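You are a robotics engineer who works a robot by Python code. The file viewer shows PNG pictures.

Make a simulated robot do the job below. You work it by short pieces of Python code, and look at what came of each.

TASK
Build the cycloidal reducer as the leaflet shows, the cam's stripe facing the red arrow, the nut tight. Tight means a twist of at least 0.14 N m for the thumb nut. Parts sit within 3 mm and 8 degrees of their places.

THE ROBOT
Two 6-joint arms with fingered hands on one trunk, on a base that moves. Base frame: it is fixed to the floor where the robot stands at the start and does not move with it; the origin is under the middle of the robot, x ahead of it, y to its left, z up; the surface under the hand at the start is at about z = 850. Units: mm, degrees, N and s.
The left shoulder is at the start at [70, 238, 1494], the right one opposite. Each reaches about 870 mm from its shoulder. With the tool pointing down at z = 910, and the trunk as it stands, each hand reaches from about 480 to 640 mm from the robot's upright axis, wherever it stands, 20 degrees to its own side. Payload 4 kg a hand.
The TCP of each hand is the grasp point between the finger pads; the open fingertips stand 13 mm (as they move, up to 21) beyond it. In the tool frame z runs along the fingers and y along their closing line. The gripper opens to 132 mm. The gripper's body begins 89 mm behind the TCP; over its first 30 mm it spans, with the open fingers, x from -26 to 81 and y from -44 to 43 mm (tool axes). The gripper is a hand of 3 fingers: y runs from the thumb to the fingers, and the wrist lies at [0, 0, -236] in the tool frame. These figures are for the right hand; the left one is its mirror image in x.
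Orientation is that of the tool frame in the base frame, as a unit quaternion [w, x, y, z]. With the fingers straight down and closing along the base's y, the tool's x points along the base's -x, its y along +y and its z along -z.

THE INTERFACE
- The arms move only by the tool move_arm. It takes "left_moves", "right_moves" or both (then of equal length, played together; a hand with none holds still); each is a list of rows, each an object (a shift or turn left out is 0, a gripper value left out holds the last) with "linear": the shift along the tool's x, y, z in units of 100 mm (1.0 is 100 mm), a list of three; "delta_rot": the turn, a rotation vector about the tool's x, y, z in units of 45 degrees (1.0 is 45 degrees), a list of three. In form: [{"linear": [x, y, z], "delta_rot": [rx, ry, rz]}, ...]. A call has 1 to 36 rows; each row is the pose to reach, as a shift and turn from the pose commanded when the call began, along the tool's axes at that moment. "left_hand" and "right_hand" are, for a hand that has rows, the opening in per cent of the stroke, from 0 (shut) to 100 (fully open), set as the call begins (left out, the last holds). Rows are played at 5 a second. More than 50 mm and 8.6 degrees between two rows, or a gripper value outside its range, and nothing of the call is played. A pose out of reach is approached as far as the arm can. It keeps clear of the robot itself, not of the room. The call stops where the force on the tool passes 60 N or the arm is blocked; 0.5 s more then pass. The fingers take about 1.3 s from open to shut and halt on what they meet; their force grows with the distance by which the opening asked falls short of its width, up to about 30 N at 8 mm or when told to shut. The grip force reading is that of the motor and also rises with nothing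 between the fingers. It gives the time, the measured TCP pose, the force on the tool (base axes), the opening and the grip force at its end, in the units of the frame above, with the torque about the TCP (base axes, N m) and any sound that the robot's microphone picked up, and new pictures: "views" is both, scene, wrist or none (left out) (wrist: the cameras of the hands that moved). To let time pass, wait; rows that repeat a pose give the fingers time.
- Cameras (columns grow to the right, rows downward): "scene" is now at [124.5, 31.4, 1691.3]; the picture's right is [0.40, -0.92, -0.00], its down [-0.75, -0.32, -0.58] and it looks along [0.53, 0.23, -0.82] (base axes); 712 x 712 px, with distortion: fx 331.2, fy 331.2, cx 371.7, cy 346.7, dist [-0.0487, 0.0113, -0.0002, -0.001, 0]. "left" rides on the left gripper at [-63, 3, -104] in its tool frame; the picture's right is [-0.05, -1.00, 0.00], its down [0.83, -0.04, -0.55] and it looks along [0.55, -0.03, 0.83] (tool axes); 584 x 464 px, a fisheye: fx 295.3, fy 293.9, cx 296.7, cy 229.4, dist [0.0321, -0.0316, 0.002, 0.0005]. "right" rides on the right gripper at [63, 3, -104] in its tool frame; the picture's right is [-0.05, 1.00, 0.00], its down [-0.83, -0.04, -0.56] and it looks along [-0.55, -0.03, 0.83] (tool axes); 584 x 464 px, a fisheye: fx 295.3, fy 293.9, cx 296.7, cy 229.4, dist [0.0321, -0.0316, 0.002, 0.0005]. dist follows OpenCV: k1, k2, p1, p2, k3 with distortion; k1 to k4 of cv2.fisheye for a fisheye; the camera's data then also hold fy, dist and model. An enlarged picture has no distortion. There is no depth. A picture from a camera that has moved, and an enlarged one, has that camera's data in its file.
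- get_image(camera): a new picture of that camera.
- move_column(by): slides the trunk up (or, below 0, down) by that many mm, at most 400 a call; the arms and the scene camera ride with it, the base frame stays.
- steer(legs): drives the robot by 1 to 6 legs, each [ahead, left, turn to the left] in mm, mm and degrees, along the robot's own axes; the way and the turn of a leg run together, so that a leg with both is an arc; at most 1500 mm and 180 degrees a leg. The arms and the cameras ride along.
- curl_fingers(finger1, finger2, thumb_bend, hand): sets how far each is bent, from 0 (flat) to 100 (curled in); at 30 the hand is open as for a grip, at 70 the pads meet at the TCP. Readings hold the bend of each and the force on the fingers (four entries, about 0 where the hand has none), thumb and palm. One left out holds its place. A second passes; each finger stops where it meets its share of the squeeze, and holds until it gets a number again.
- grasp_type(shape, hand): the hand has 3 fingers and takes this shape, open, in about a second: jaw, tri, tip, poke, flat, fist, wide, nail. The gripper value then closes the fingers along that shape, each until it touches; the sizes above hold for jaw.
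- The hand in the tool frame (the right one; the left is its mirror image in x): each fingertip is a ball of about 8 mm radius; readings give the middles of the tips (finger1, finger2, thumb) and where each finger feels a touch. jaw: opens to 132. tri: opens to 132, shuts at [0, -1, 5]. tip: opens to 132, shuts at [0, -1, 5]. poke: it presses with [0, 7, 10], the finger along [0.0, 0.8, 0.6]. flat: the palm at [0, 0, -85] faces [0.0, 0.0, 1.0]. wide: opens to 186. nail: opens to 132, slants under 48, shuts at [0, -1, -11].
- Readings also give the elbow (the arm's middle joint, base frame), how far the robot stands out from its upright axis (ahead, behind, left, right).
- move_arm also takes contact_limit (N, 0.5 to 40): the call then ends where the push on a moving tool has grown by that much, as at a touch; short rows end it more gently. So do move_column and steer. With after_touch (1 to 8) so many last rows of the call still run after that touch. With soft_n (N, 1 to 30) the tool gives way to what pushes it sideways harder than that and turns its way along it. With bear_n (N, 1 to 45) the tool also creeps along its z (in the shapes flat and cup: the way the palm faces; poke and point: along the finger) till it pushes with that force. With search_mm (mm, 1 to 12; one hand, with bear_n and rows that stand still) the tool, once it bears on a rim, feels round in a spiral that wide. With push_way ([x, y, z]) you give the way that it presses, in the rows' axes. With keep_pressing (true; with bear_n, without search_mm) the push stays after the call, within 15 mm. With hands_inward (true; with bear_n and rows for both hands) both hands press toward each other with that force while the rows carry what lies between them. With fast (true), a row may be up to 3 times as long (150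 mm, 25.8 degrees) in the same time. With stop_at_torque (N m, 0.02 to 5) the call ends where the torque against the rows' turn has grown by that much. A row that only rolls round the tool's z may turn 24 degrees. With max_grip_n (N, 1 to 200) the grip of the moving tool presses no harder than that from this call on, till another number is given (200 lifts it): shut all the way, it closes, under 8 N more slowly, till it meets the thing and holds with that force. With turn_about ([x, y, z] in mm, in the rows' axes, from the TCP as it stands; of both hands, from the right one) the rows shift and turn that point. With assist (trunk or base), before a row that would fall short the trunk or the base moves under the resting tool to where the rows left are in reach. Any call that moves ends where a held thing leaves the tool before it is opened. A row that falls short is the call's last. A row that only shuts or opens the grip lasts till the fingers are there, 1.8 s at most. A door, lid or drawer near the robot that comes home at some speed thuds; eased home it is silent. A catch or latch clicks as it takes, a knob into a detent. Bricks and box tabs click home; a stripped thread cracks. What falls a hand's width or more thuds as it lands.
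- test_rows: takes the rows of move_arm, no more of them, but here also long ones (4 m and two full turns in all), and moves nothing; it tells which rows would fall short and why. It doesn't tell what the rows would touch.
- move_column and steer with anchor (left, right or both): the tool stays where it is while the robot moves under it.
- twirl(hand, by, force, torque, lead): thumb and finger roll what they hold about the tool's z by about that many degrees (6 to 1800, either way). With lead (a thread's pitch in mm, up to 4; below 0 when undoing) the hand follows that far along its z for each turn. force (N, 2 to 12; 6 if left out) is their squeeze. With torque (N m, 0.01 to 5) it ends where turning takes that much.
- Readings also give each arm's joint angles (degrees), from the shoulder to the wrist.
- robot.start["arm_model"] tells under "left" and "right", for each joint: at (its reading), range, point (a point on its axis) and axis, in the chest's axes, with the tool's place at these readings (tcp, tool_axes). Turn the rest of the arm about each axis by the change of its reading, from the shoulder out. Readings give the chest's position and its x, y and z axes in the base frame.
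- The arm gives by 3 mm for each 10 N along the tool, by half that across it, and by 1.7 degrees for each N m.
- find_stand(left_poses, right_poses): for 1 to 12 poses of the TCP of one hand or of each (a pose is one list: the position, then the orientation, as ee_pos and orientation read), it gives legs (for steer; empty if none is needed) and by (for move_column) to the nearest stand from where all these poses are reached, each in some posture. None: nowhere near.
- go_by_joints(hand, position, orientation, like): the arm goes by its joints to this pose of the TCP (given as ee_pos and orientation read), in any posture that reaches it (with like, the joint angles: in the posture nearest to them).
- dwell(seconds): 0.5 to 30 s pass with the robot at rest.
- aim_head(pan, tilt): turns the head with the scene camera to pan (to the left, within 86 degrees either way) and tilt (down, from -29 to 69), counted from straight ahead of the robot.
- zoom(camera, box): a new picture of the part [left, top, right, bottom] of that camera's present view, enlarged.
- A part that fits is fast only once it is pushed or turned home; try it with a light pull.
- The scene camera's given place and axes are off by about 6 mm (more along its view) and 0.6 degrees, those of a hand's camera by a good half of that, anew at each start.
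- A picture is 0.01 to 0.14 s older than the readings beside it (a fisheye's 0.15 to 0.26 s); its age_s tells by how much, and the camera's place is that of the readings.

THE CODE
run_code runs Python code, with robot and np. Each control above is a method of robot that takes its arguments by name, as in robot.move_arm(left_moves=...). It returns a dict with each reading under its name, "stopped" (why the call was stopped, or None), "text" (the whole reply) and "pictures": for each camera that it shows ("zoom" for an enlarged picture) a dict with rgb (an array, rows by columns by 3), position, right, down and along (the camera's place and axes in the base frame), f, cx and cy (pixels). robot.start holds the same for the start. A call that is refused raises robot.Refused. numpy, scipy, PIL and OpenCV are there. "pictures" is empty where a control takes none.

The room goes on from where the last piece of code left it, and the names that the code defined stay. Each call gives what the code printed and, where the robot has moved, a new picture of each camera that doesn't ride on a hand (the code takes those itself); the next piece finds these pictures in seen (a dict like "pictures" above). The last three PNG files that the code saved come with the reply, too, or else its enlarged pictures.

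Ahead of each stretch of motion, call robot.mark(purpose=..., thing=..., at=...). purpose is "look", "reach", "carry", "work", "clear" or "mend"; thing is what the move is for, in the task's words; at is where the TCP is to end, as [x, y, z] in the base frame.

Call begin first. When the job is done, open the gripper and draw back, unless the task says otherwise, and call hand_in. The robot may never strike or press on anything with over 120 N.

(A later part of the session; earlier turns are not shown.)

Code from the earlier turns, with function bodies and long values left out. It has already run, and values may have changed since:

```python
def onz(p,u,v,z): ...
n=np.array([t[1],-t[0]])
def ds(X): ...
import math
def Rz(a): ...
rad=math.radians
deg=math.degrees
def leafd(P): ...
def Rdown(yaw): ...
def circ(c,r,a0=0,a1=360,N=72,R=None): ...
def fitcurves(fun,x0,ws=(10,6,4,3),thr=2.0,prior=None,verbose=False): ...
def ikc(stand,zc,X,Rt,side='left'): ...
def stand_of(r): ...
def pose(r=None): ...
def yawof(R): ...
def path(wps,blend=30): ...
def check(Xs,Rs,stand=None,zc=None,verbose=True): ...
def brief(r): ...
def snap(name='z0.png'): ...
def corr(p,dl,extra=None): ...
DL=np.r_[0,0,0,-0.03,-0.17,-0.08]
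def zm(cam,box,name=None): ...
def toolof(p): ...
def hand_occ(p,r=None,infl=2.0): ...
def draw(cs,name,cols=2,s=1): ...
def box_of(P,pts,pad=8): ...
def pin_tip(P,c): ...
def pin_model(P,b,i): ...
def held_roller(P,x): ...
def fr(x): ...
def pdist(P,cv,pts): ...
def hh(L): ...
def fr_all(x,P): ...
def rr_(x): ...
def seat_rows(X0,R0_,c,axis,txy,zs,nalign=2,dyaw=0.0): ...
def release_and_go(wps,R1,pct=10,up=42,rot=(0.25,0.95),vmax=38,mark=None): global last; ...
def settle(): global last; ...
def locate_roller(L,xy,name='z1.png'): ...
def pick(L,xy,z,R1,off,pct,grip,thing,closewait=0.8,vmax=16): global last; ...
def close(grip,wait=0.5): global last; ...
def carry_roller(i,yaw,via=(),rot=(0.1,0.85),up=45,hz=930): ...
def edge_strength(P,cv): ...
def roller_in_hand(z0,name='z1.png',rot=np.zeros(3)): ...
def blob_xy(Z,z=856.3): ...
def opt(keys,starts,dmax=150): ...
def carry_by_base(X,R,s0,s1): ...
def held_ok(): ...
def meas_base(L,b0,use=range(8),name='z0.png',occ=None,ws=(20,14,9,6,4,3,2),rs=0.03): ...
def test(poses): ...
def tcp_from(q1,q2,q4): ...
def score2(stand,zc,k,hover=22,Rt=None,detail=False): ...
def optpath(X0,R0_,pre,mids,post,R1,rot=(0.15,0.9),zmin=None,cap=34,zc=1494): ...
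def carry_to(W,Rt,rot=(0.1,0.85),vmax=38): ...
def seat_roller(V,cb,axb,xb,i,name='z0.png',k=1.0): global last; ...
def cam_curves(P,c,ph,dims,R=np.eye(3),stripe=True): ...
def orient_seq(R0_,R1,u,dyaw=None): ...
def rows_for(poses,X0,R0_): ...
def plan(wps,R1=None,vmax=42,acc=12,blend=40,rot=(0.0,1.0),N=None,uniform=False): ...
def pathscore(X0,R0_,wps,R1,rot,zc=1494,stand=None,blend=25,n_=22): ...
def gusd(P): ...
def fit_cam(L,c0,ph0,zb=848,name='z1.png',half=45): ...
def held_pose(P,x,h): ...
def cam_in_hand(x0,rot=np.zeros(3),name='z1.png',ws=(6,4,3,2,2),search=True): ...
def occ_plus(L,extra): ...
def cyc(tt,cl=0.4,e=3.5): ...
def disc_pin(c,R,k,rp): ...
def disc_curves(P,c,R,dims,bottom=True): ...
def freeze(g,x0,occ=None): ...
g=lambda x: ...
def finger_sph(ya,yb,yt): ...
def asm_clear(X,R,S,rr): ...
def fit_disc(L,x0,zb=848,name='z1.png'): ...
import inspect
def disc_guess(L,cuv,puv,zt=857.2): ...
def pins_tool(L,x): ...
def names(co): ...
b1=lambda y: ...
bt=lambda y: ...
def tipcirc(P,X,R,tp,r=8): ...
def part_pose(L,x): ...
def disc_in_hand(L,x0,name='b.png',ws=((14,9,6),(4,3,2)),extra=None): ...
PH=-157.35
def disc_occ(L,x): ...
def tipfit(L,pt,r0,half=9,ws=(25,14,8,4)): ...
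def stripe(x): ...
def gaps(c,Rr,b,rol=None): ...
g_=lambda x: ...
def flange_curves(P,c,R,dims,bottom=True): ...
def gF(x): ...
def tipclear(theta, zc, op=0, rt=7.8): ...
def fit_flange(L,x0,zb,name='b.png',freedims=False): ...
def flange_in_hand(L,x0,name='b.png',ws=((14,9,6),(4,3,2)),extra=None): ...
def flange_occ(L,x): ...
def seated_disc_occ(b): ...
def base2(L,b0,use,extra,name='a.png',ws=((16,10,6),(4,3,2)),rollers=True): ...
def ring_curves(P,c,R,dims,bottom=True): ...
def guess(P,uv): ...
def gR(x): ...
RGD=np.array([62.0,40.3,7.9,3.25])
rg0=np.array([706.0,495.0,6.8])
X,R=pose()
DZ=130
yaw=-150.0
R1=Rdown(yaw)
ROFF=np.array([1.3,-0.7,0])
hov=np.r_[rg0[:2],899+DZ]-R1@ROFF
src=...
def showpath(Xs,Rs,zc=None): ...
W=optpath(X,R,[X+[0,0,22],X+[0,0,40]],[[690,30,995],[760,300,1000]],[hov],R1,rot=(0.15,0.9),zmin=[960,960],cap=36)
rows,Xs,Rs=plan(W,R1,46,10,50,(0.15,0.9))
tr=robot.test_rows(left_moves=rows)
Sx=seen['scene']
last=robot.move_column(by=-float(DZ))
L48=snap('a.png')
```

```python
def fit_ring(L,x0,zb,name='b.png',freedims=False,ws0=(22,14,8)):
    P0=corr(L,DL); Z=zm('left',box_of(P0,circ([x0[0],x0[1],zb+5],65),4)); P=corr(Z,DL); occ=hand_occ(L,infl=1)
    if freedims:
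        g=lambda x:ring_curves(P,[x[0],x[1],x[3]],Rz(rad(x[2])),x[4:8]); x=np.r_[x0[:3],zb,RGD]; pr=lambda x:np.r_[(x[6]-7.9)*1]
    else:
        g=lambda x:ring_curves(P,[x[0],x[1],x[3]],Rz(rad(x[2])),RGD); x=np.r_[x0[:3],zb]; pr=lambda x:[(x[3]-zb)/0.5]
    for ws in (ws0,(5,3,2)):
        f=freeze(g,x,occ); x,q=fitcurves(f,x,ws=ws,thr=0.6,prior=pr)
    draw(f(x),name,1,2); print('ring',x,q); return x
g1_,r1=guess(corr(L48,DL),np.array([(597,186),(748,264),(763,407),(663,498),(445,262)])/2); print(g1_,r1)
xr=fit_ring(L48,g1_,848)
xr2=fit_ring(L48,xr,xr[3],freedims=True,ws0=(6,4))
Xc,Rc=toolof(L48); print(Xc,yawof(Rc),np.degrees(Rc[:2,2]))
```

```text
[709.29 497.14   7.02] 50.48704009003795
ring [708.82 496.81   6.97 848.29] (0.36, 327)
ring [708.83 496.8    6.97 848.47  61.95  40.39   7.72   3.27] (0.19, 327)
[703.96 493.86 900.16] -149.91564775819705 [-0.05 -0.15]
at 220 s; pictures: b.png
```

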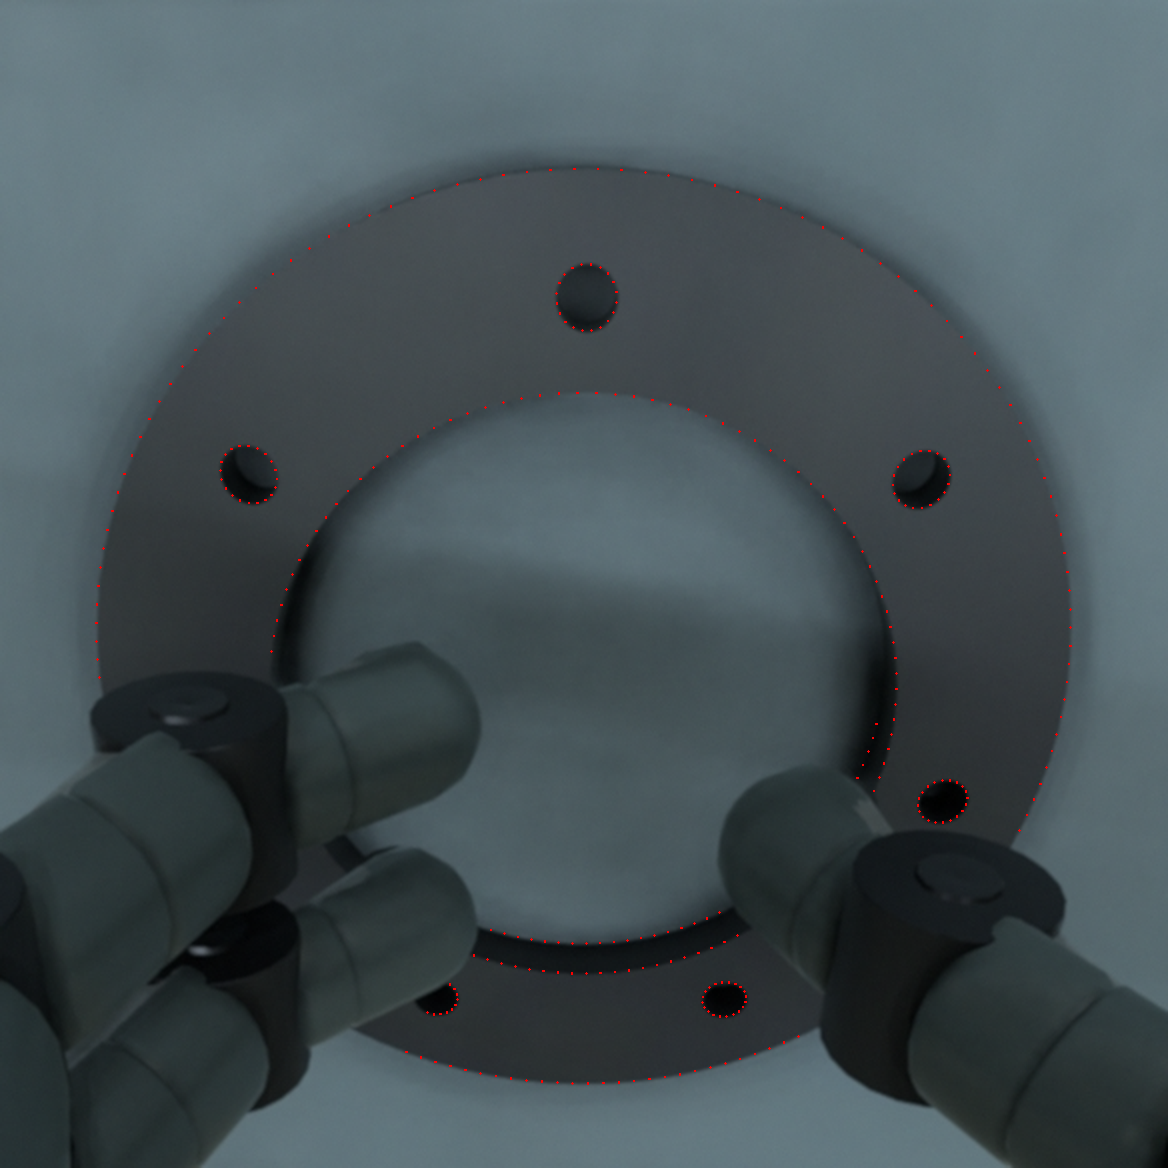

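```python
RGD=np.array([61.95,40.39,7.75,3.27]); R1=Rdown(-150.0)
Xc,Rc=toolof(L48); tgt=np.r_[xr2[:2],863.7]-R1@ROFF; print(tgt)
poses=[]
for k,dz in enumerate((2,6,10,14,18,22,26,30,33,35.3,37.2)):
    s=min(1,(k+1)/4); Rk,_=orient_seq(Rc,R1,np.array([s]),None); poses.append((np.r_[Xc[:2]+s*(tgt[:2]-Xc[:2]),Xc[2]-dz],Rk[0]))
rows=rows_for(poses,Xc,Rc); check([p[0] for p in poses],[p[1] for p in poses]); print(robot.test_rows(left_moves=rows)['text'][:60])
robot.mark(purpose='reach',thing='black retaining ring',at=[float(v) for v in tgt])
last=robot.move_arm(left_moves=rows,left_hand=100,contact_limit=2.0); brief(last)
settle(); brief(last)
L49=snap('a.png'); xr3=fit_ring(L49,xr2,xr2[3]); Xc,Rc=toolof(L49); print(Rc.T@(np.r_[xr3[:2],xr3[3]]-Xc), xr3[2]-yawof(Rc))
```

```text
[708.05 495.55 863.7 ]
  rows 11 clear 41 (17, array([708., 496., 863.])) joint margin 24.9 q end [  5.  63.   0.  27.  72. -69. -94.] min elbow 27 max dq 2.6
every row is in reach
left fingertips at the last pose, as n
t 222.9 pos [707.9 495.  863.3] yaw -149.9 tilt [-0.33 -0.09] F [-0.6, 0.3, 0.3] T [-0.03, -0.01, 0.0] gap 131.1 grip 0.0 ff [0.2, 0.3, 0.0, 0.0, 0.3, 0.0] tips [[-11.6, 74.4, 5.3], [11.9, 73.4, 4.8], [0.1, -74.8, 3.8]] zc 1365.1  
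   | left joints allow a turn about the tool's z of: [80.0, -260.0]
t 223.4 pos [707.9 495.1 863.4] yaw -149.9 tilt [-0.22 -0.06] F [0.2, 0.6, 1.4] T [-0.01, -0.04, 0.04] gap 131.1 grip 0.0 ff [0.2, 0.3, 0.1, 0.0, 0.3, 0.0] tips [[-11.6, 74.4, 5.3], [11.9, 73.4, 4.8], [0.1, -74.8, 3.8]] zc 1365.1  
   | left_mean force: [-0.02, -0.16, 0.49]
   | right_mean force: [-0.01, 0.1, 0.69]
ring [708.   497.     7.01 848.93] (0.15, 484)
[ 0.52 -1.16 14.83] 156.89008018404948
at 223 s; pictures: scene, a.png, b.png
```

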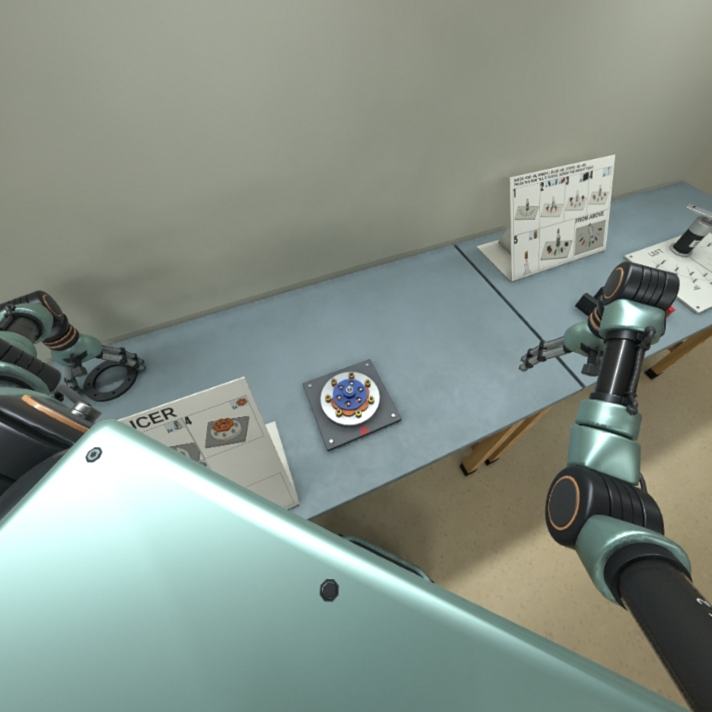

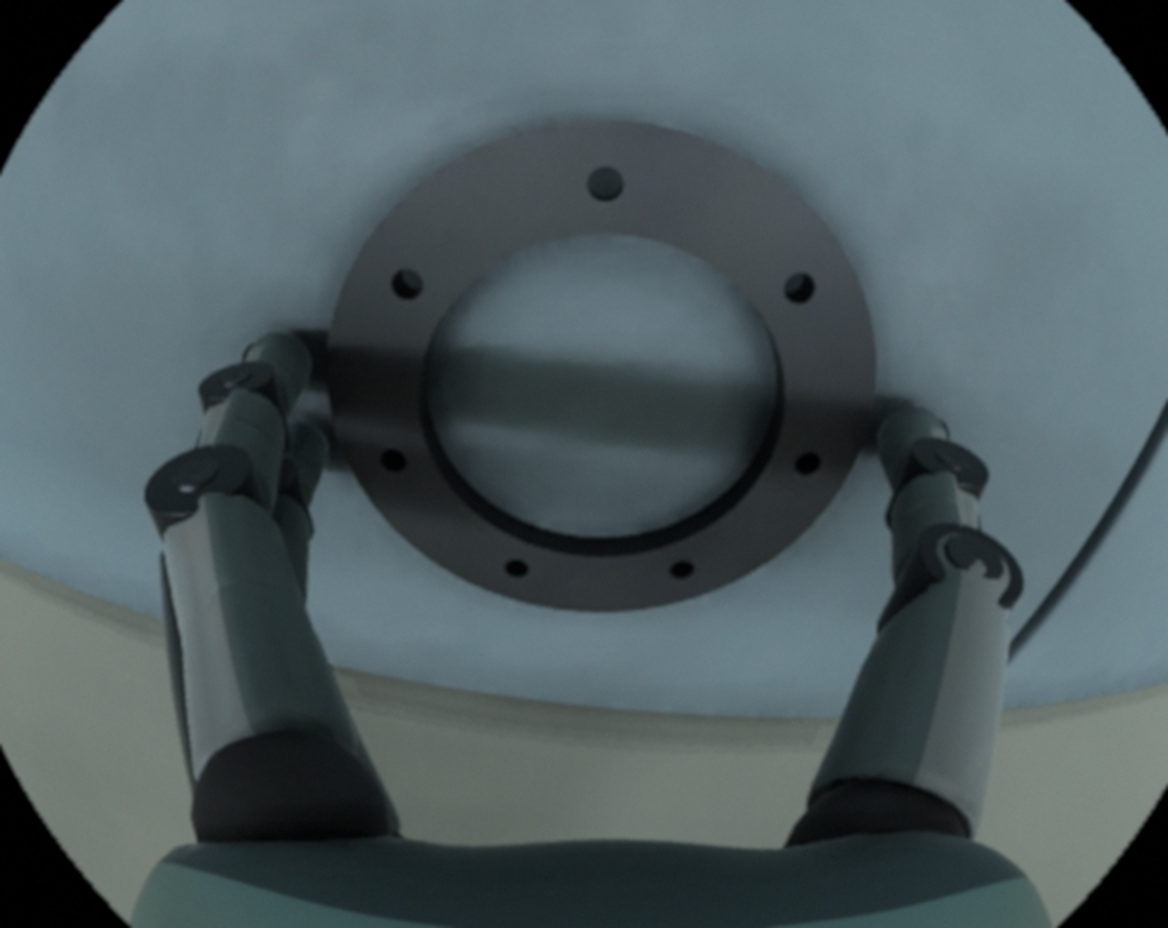

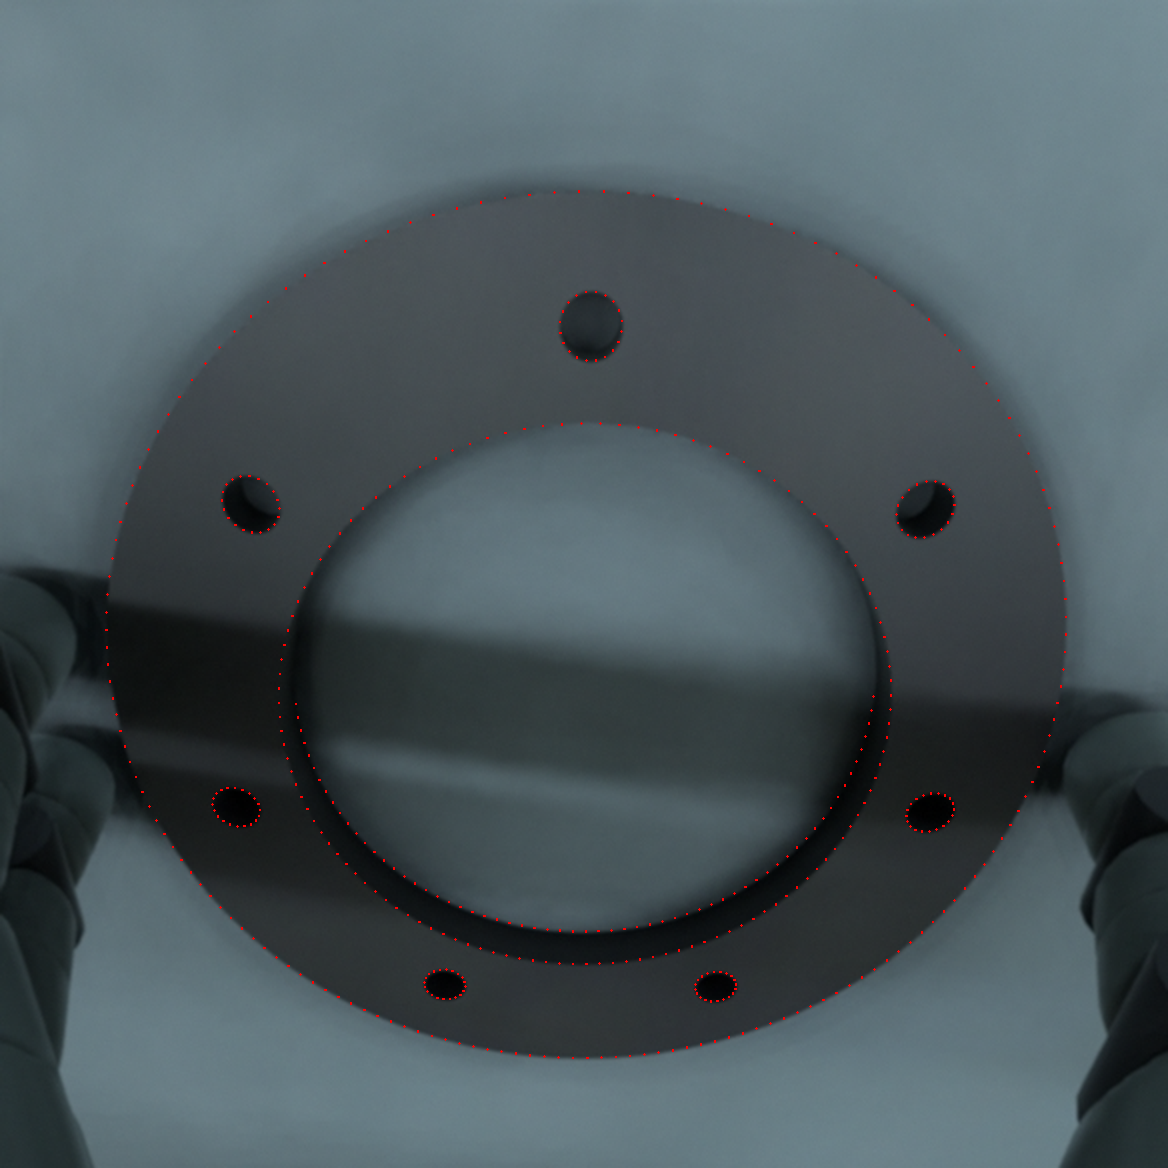

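```python
last=robot.move_arm(left_moves=[{'linear':[-0.007,-0.004,0.005],'delta_rot':[0,0,0]}],left_hand=0,max_grip_n=7); brief(last)
last=robot.dwell(seconds=0.6); brief(last)
def ring_in_hand(L,x0,name='b.png',ws=((14,9,6),(4,3,2)),extra=None):
    c,Rr=part_pose(L,x0); P0=corr(L,DL); Z=zm('left',box_of(P0,circ(c+[0,0,6],65),4)); P=corr(Z,DL); occ=hand_occ(L,infl=1) if extra is None else occ_plus(L,extra)
    g=lambda x:ring_curves(P,*part_pose(L,x),RGD); x=np.array(x0,float)
    for w_ in ws:
        f=freeze(g,x,occ); x,q=fitcurves(f,x,ws=w_,thr=0.6)
    draw(f(x),name,1,2); c,Rr=part_pose(L,x); print('ring in hand',x,q,'| centre',c,'holes %.2f'%(deg(math.atan2(Rr[1,0],Rr[0,0]))%(360/7)),'axis tilt',np.degrees(Rr[:2,2])); return x
L50=snap(None); xk=ring_in_hand(L50,[1.2,-0.8,14.6,156.9,0,0])
```

```text
t 224.1 pos [706.6 494.3 861.9] yaw -149.9 tilt [-0.22 -0.06] F [0.3, -1.0, 0.5] T [-0.03, -0.04, 0.0] gap 118.5 grip 2.6 ff [1.5, 1.7, 0.1, 0.0, 2.1, 0.1] tips [[-12.2, 68.5, 4.9], [12.5, 67.2, 5.0], [0.1, -69.6, 5.0]] zc 1365.1  
   | left_touch: [[-10.4, 64.1, 7.4], [12.9, 65.6, 7.5], [0.0, -61.8, 5.4]]
   | left joints allow a turn about the tool's z of: [80.0, -260.0]
t 224.7 pos [708.6 495.3 861.8] yaw -149.9 tilt [-0.25  0.05] F [-0.2, 0.0, 2.0] T [-0.05, -0.03, 0.05] gap 118.3 grip 7.3 ff [3.5, 3.2, 0.0, 0.0, 6.2, 0.0] tips [[-11.5, 67.4, 5.3], [12.5, 67.2, 5.0], [0.4, -67.6, 4.2]] zc 1363.6  
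   | left_mean force: [-0.28, 0.05, 1.49]
   | left_touch: [[-10.7, 63.7, 6.2], [10.3, 62.3, 7.2], [0.0, -62.0, 5.3]]
   | right_mean force: [-0.15, 0.32, -0.11]
ring in hand [  1.47  -1.26  15.01 156.81   0.09   0.21] (0.14, 470) | centre [707.   498.72 848.5 ] holes 6.95 axis tilt [ 0.08 -0.05]
at 225 s; pictures: scene, b.png
```

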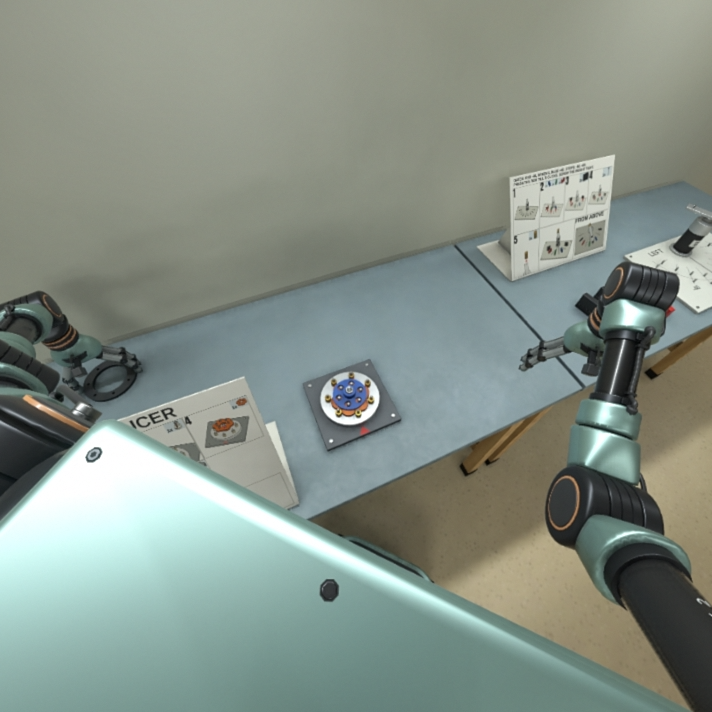

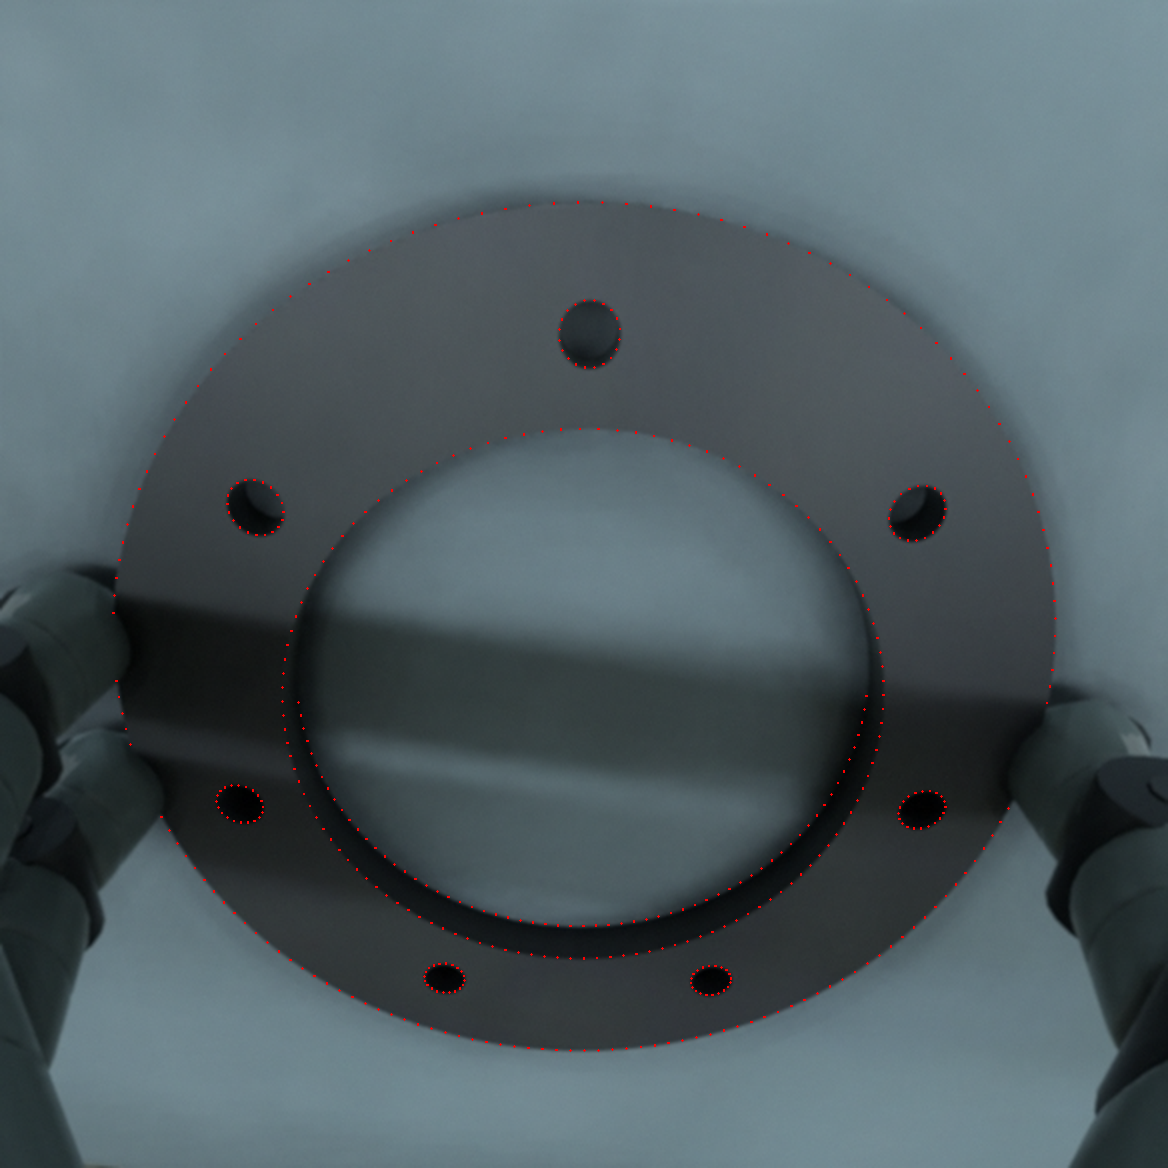

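```python
X,R=pose()
robot.mark(purpose='carry',thing='black retaining ring',at=[float(X[0]),float(X[1]),float(X[2]+14)])
last=robot.move_arm(left_moves=[{'linear':[0,0,-z/100],'delta_rot':[0,0,0]} for z in (2.5,7.5,14)]); brief(last)
settle(); brief(last)
L51=snap('a.png'); xk=ring_in_hand(L51,xk)
```

```text
t 225.7 pos [705.5 496.6 876.8] yaw -149.9 tilt [-0.25  0.05] F [-0.2, 0.0, -1.6] T [0.02, -0.01, -0.02] gap 118.3 grip 6.7 ff [3.2, 3.2, 0.0, 0.1, 6.1, 0.0] tips [[-12.1, 66.1, 5.5], [11.9, 65.8, 5.4], [-0.4, -68.1, 5.3]] zc 1364.2  
   | left_touch: [[-10.9, 60.8, 6.3], [9.8, 59.8, 6.3], [-0.3, -61.0, 5.6]]
   | left joints allow a turn about the tool's z of: [80.0, -260.0]
t 226.2 pos [705.5 496.6 876.5] yaw -149.9 tilt [-0.22 -0.06] F [0.9, -0.2, -2.0] T [0.01, 0.0, 0.0] gap 118.3 grip 7.0 ff [3.2, 3.1, 0.0, 0.0, 6.1, 0.0] tips [[-12.1, 66.1, 5.5], [11.9, 65.8, 5.4], [-0.4, -68.1, 5.3]] zc 1364.2  
   | left_mean force: [-0.2, 0.53, -1.33]
   | left_touch: [[-10.9, 60.4, 6.4], [10.2, 59.8, 6.4], [0.0, -60.9, 5.8]]
   | right_mean force: [-0.23, 0.12, 0.04]
ring in hand [  1.45  -1.21  15.8  156.76  -0.21   0.07] (0.16, 467) | centre [707.44 498.98 859.79] holes 6.88 axis tilt [-0.    0.23]
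at 226 s; pictures: scene, a.png, b.png
```

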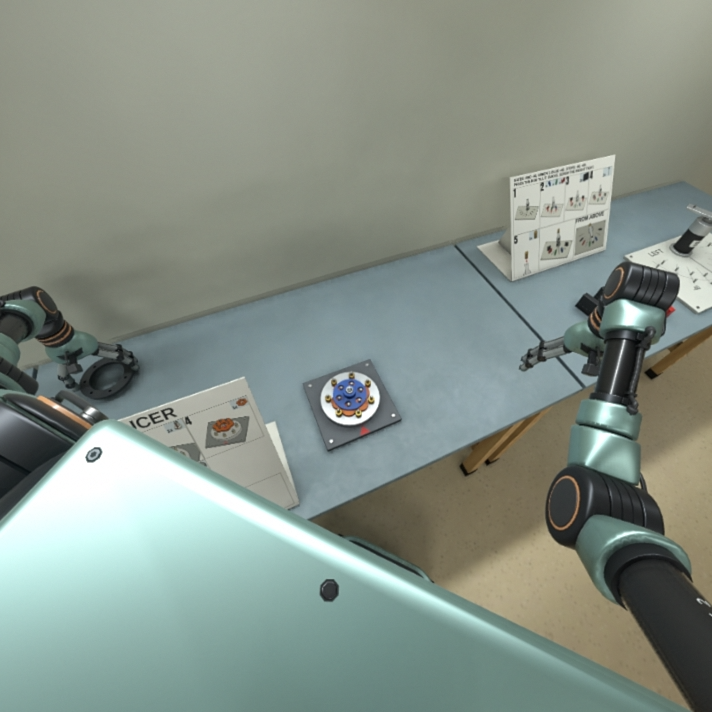

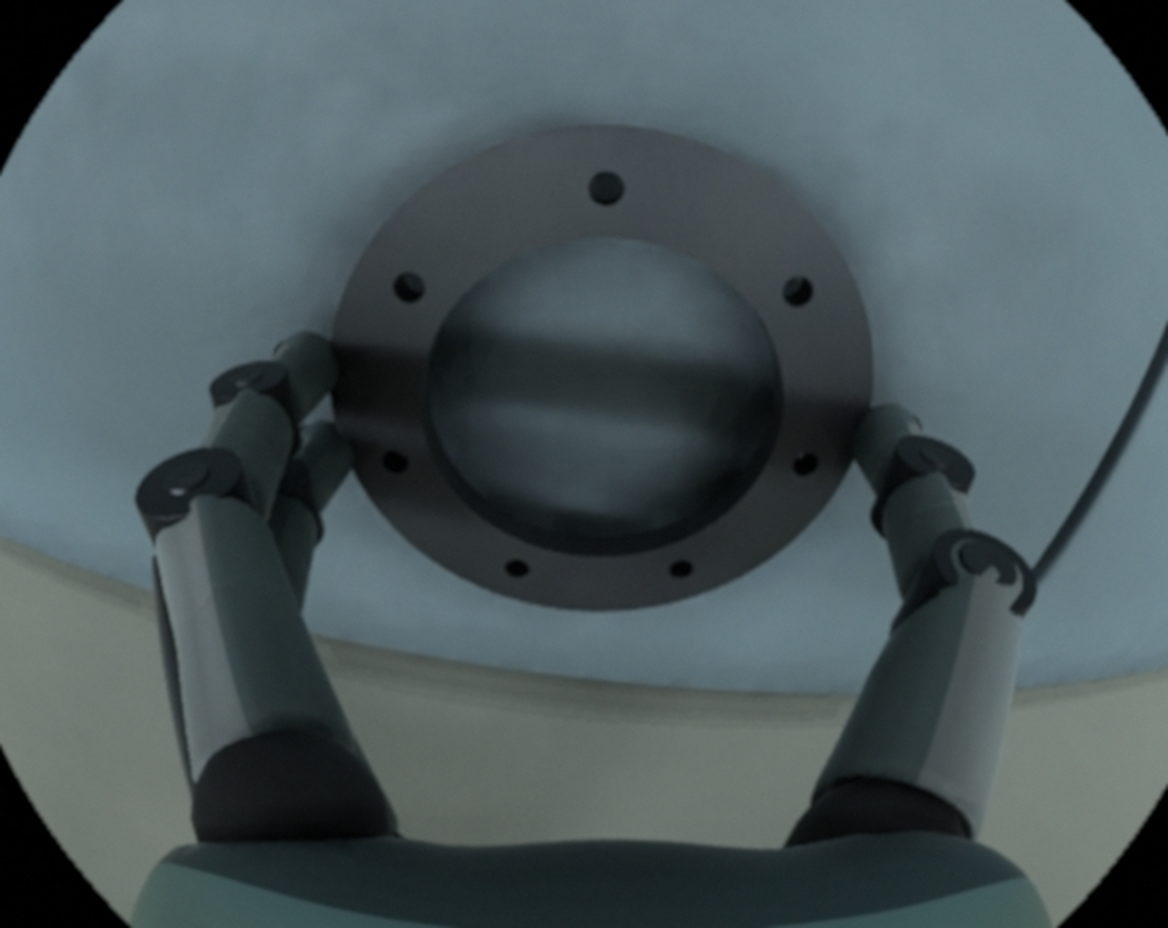

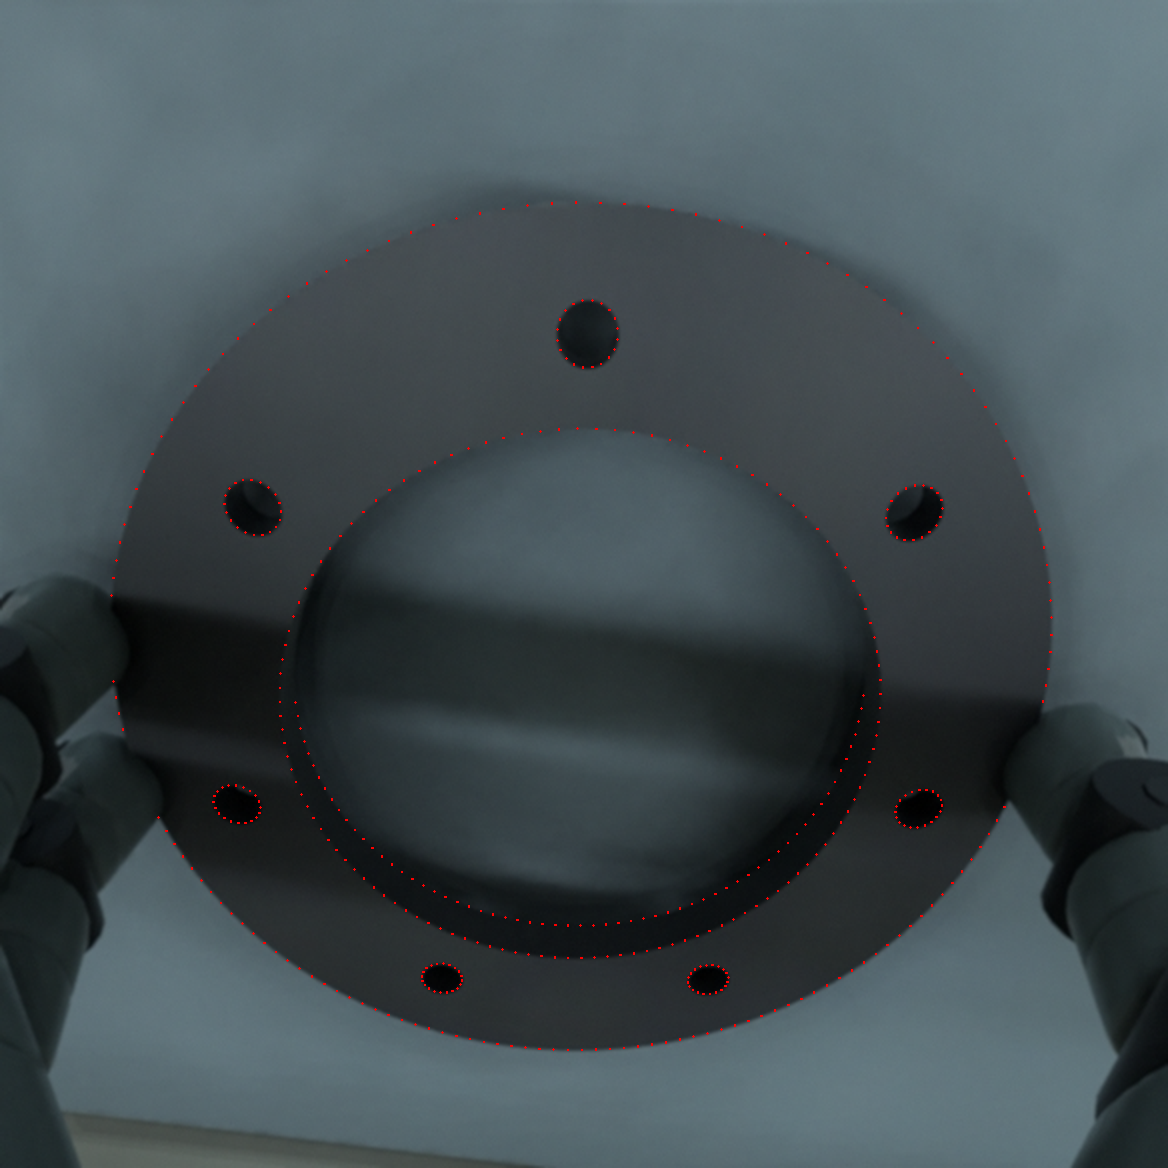

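```python
last=robot.dwell(seconds=1.0); brief(last)
L52=snap(None); xk2=ring_in_hand(L52,xk,ws=((4,3,2),)); print(xk2-xk)
```

```text
t 227.2 pos [705.5 496.5 876.3] yaw -149.9 tilt [-0.33 -0.09] F [-0.2, 0.2, -1.6] T [0.02, 0.05, 0.02] gap 118.3 grip 7.1 ff [3.3, 3.1, 0.1, 0.0, 6.1, 0.0] tips [[-12.1, 66.1, 5.5], [11.9, 65.8, 5.4], [-0.4, -68.1, 5.3]] zc 1364.2  
   | left_mean force: [-0.21, -0.01, -1.43]
   | left_touch: [[-10.4, 61.4, 5.6], [9.6, 59.8, 6.1], [0.2, -60.6, 6.0]]
   | right_mean force: [-0.19, -0.09, 0.33]
ring in hand [  1.46  -1.25  15.79 156.77  -0.21   0.05] (0.14, 465) | centre [707.39 499.01 859.6 ] holes 6.88 axis tilt [0.03 0.23]
[ 0.   -0.04 -0.02  0.    0.   -0.01]
at 227 s; pictures: scene, b.png
```

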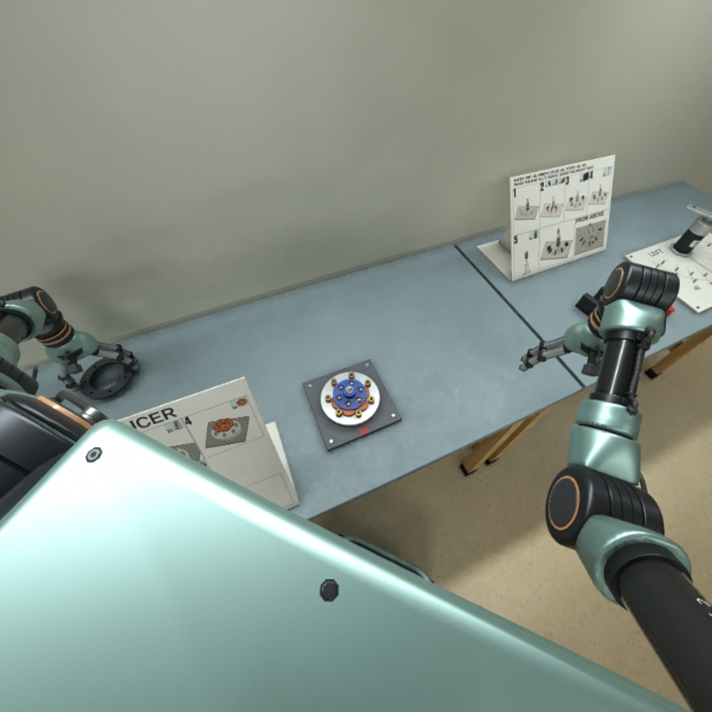

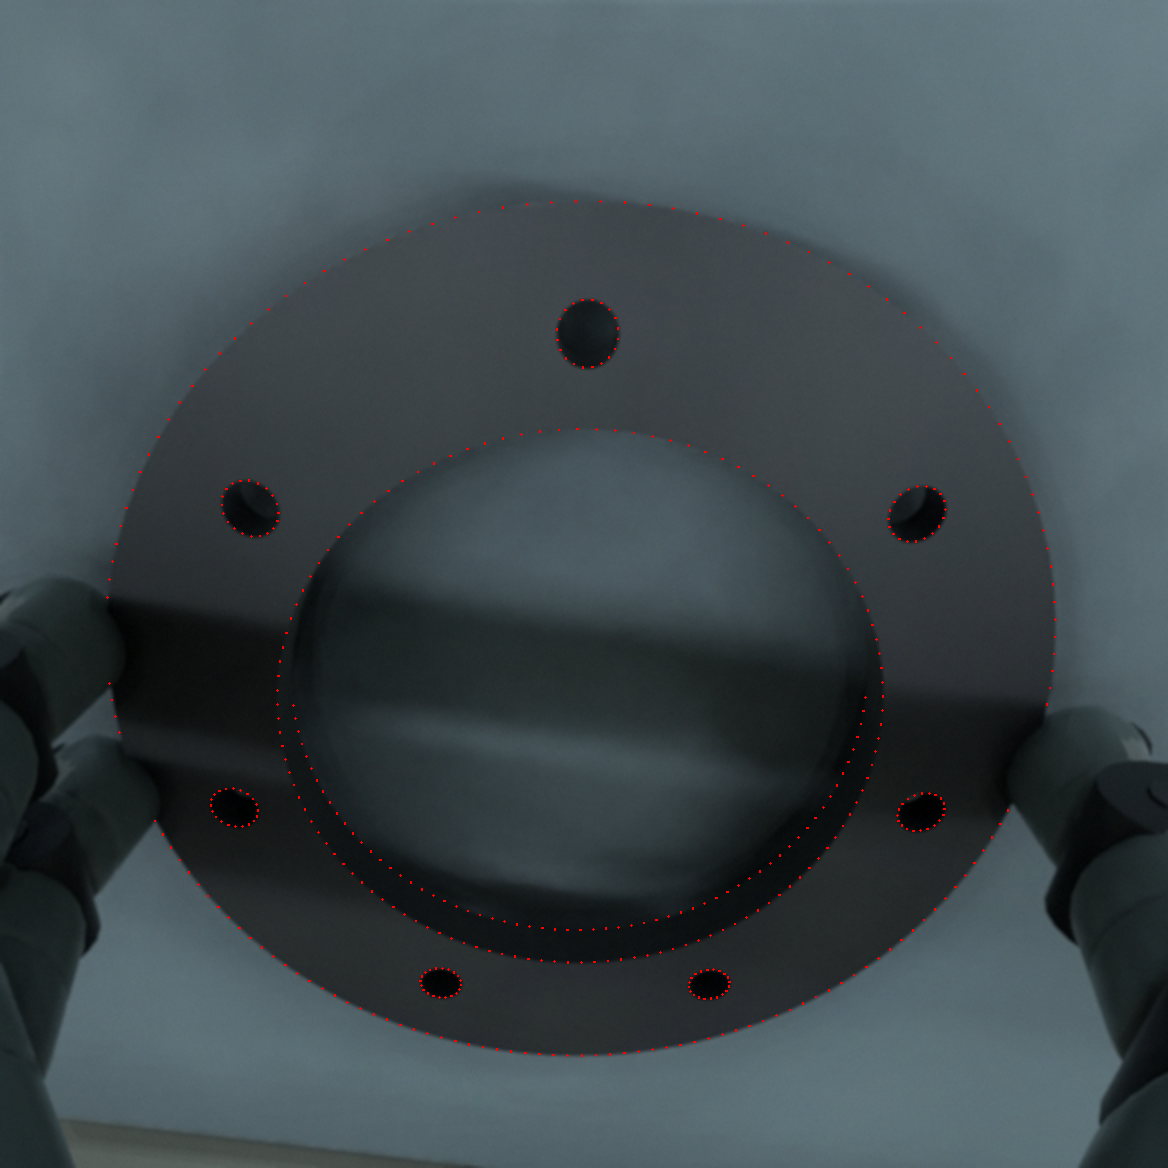

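```python
xk=xk2; yaw=PH-xk[3]+3*360/7; R1=Rdown(yaw); bc=np.array([640.7,-102.7])
tgt=np.r_[bc,912.0]-R1@xk[:3]; print(yaw,tgt)
X,R=pose(); X2=X+[0,0,DZ]
W=optpath(X2,R,[],[[750,330,1005],[680,60,994]],[tgt+[4,22,32],tgt+[0,0,14],tgt],R1,rot=(0.1,0.8),zmin=[960,960],cap=36)
pts,Ls=path([X2]+W,40)
for s in np.linspace(0,Ls[-1],24):
    X_=np.array([np.interp(s,Ls,pts[:,j]) for j in range(3)]); print(np.round(X_),round(X_[:2]@n),round(leafd(X_)[0]),round(gusd(X_)),round(np.linalg.norm(X_[:2]-tgt[:2])))
```

```text
-159.8314972914863 [ 639.77 -104.38  927.79]
via [[716.0, 429.0, 1002.0], [673.0, 100.0, 983.0]] len 627 scores [27, 45, 50, 44, 39, 36, 38, 44, 54, 67, 83, 75, 61, 47, 36, 37, 36, 37, 41, 53, 50, 36]
[ 706.  496. 1006.] 841 328 312 604
[ 710.  470. 1005.] 835 323 305 578
[ 713.  443. 1003.] 828 317 299 552
[ 713.  415. 1002.] 818 308 293 525
[ 711.  388. 1000.] 805 297 287 498
[707. 361. 998.] 792 285 282 471
[704. 334. 997.] 778 273 277 443
[700. 307. 995.] 765 262 255 416
[697. 280. 994.] 751 250 234 389
[693. 253. 992.] 738 239 214 362
[690. 227. 991.] 724 228 196 335
[686. 200. 989.] 711 217 180 307
[683. 173. 987.] 697 207 168 280
[679. 146. 986.] 684 196 159 253
[676. 119. 984.] 670 185 154 226
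[672.  92. 982.] 656 174 154 199
[668.  65. 979.] 642 166 158 172
[663.  38. 975.] 628 161 166 145
[659.  12. 972.] 614 161 178 118
[655. -15. 968.] 600 164 193 91
[650. -42. 965.] 586 171 211 64
[646. -68. 961.] 571 182 230 37
[642. -93. 951.] 558 196 249 11
[ 640. -104.  928.] 552 207 258 0
at 227 s; pictures: none, as the robot has not moved
```

```python
robot.mark(purpose='carry',thing='black retaining ring',at=[float(v) for v in tgt])
last=robot.move_column(by=float(DZ)); brief(last); assert held_ok() and not last['stopped']
W=[np.array([716,400,1001.]),np.array([673,100,985.]),tgt+[4,22,33],tgt+[0,0,14],tgt+[0,0,1]]
rows,Xs,Rs=plan(W,R1,40,7,40,(0.1,0.8)); cl,mm=check(Xs,Rs); print(np.round(Xs[-6:]))
tr=robot.test_rows(left_moves=rows); print(tr['text'][:60]); assert cl>25 and 'every row' in tr['text']
last=robot.move_arm(left_moves=rows); brief(last); settle(); brief(last)
L53=snap('a.png'); xk=ring_in_hand(L53,xk)
```

```text
t 229.4 pos [ 706.7  495.3 1004. ] yaw -149.9 tilt [-0.33 -0.09] F [0.4, -0.7, -0.9] T [0.0, 0.0, -0.02] gap 118.3 grip 7.1 ff [3.3, 3.1, 0.0, 0.0, 6.0, 0.0] tips [[-12.1, 66.1, 5.5], [11.9, 65.8, 5.4], [-0.4, -68.1, 5.3]] zc 1491.9  
   | left_touch: [[-10.7, 59.5, 6.3], [10.7, 59.8, 6.0], [-0.2, -60.8, 6.6]]
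  rows 22 clear 36 (12, array([656.,  -5., 971.])) joint margin 5.0 q end [  3.  -4.   0.  91.  -4. -94. -45.] min elbow 36 max dq 8.5
[[ 651.  -40.  966.]
 [ 646.  -69.  961.]
 [ 642.  -91.  953.]
 [ 640. -102.  942.]
 [ 640. -104.  932.]
 [ 640. -104.  929.]]
every row is in reach
left fingertips at the last pose, as n
t 230.7 pos [ 712.   462.4 1004.2] yaw -149.9 tilt [-0.33 -0.09] F [-0.3, 1.0, 0.1] T [0.0, 0.0, 0.0] gap 102.0 grip 0.1 ff [0.0, 0.0, 0.0, 0.1, 0.0, 0.0] tips [[-11.3, 59.4, 5.2], [12.3, 58.6, 5.2], [-0.2, -59.9, 4.5]] zc 1491.9 STOP stopped in row 5 (left hand): the held thing left the tool; the commanded pose is now the measured one
   | left joints allow a turn about the tool's z of: [90.0, -250.0]
   | stopped in row 5 (left hand): the held thing left the tool; the commanded pose is now the measured one
t 231.4 pos [ 711.8  462.4 1004.4] yaw -149.9 tilt [-0.36  0.02] F [0.6, 0.3, 0.0] T [0.0, 0.01, 0.0] gap 85.4 grip 0.0 ff [0.0, 0.1, 0.1, 0.1, 0.1, 0.1] tips [[-11.9, 48.7, 4.8], [12.3, 47.0, 5.2], [0.0, -54.4, 4.0]] zc 1491.9  
   | left_mean force: [0.09, 0.2, -0.44]
   | right_mean force: [-0.32, -0.13, 0.36]
ring in hand [  0.51   0.11  16.62 154.28   6.07  -2.57] (1.04, 215) | centre [711.21 463.19 988.64] holes 4.56 axis tilt [ 5.55 -4.01]
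at 233 s; pictures: scene, a.png, b.png
```

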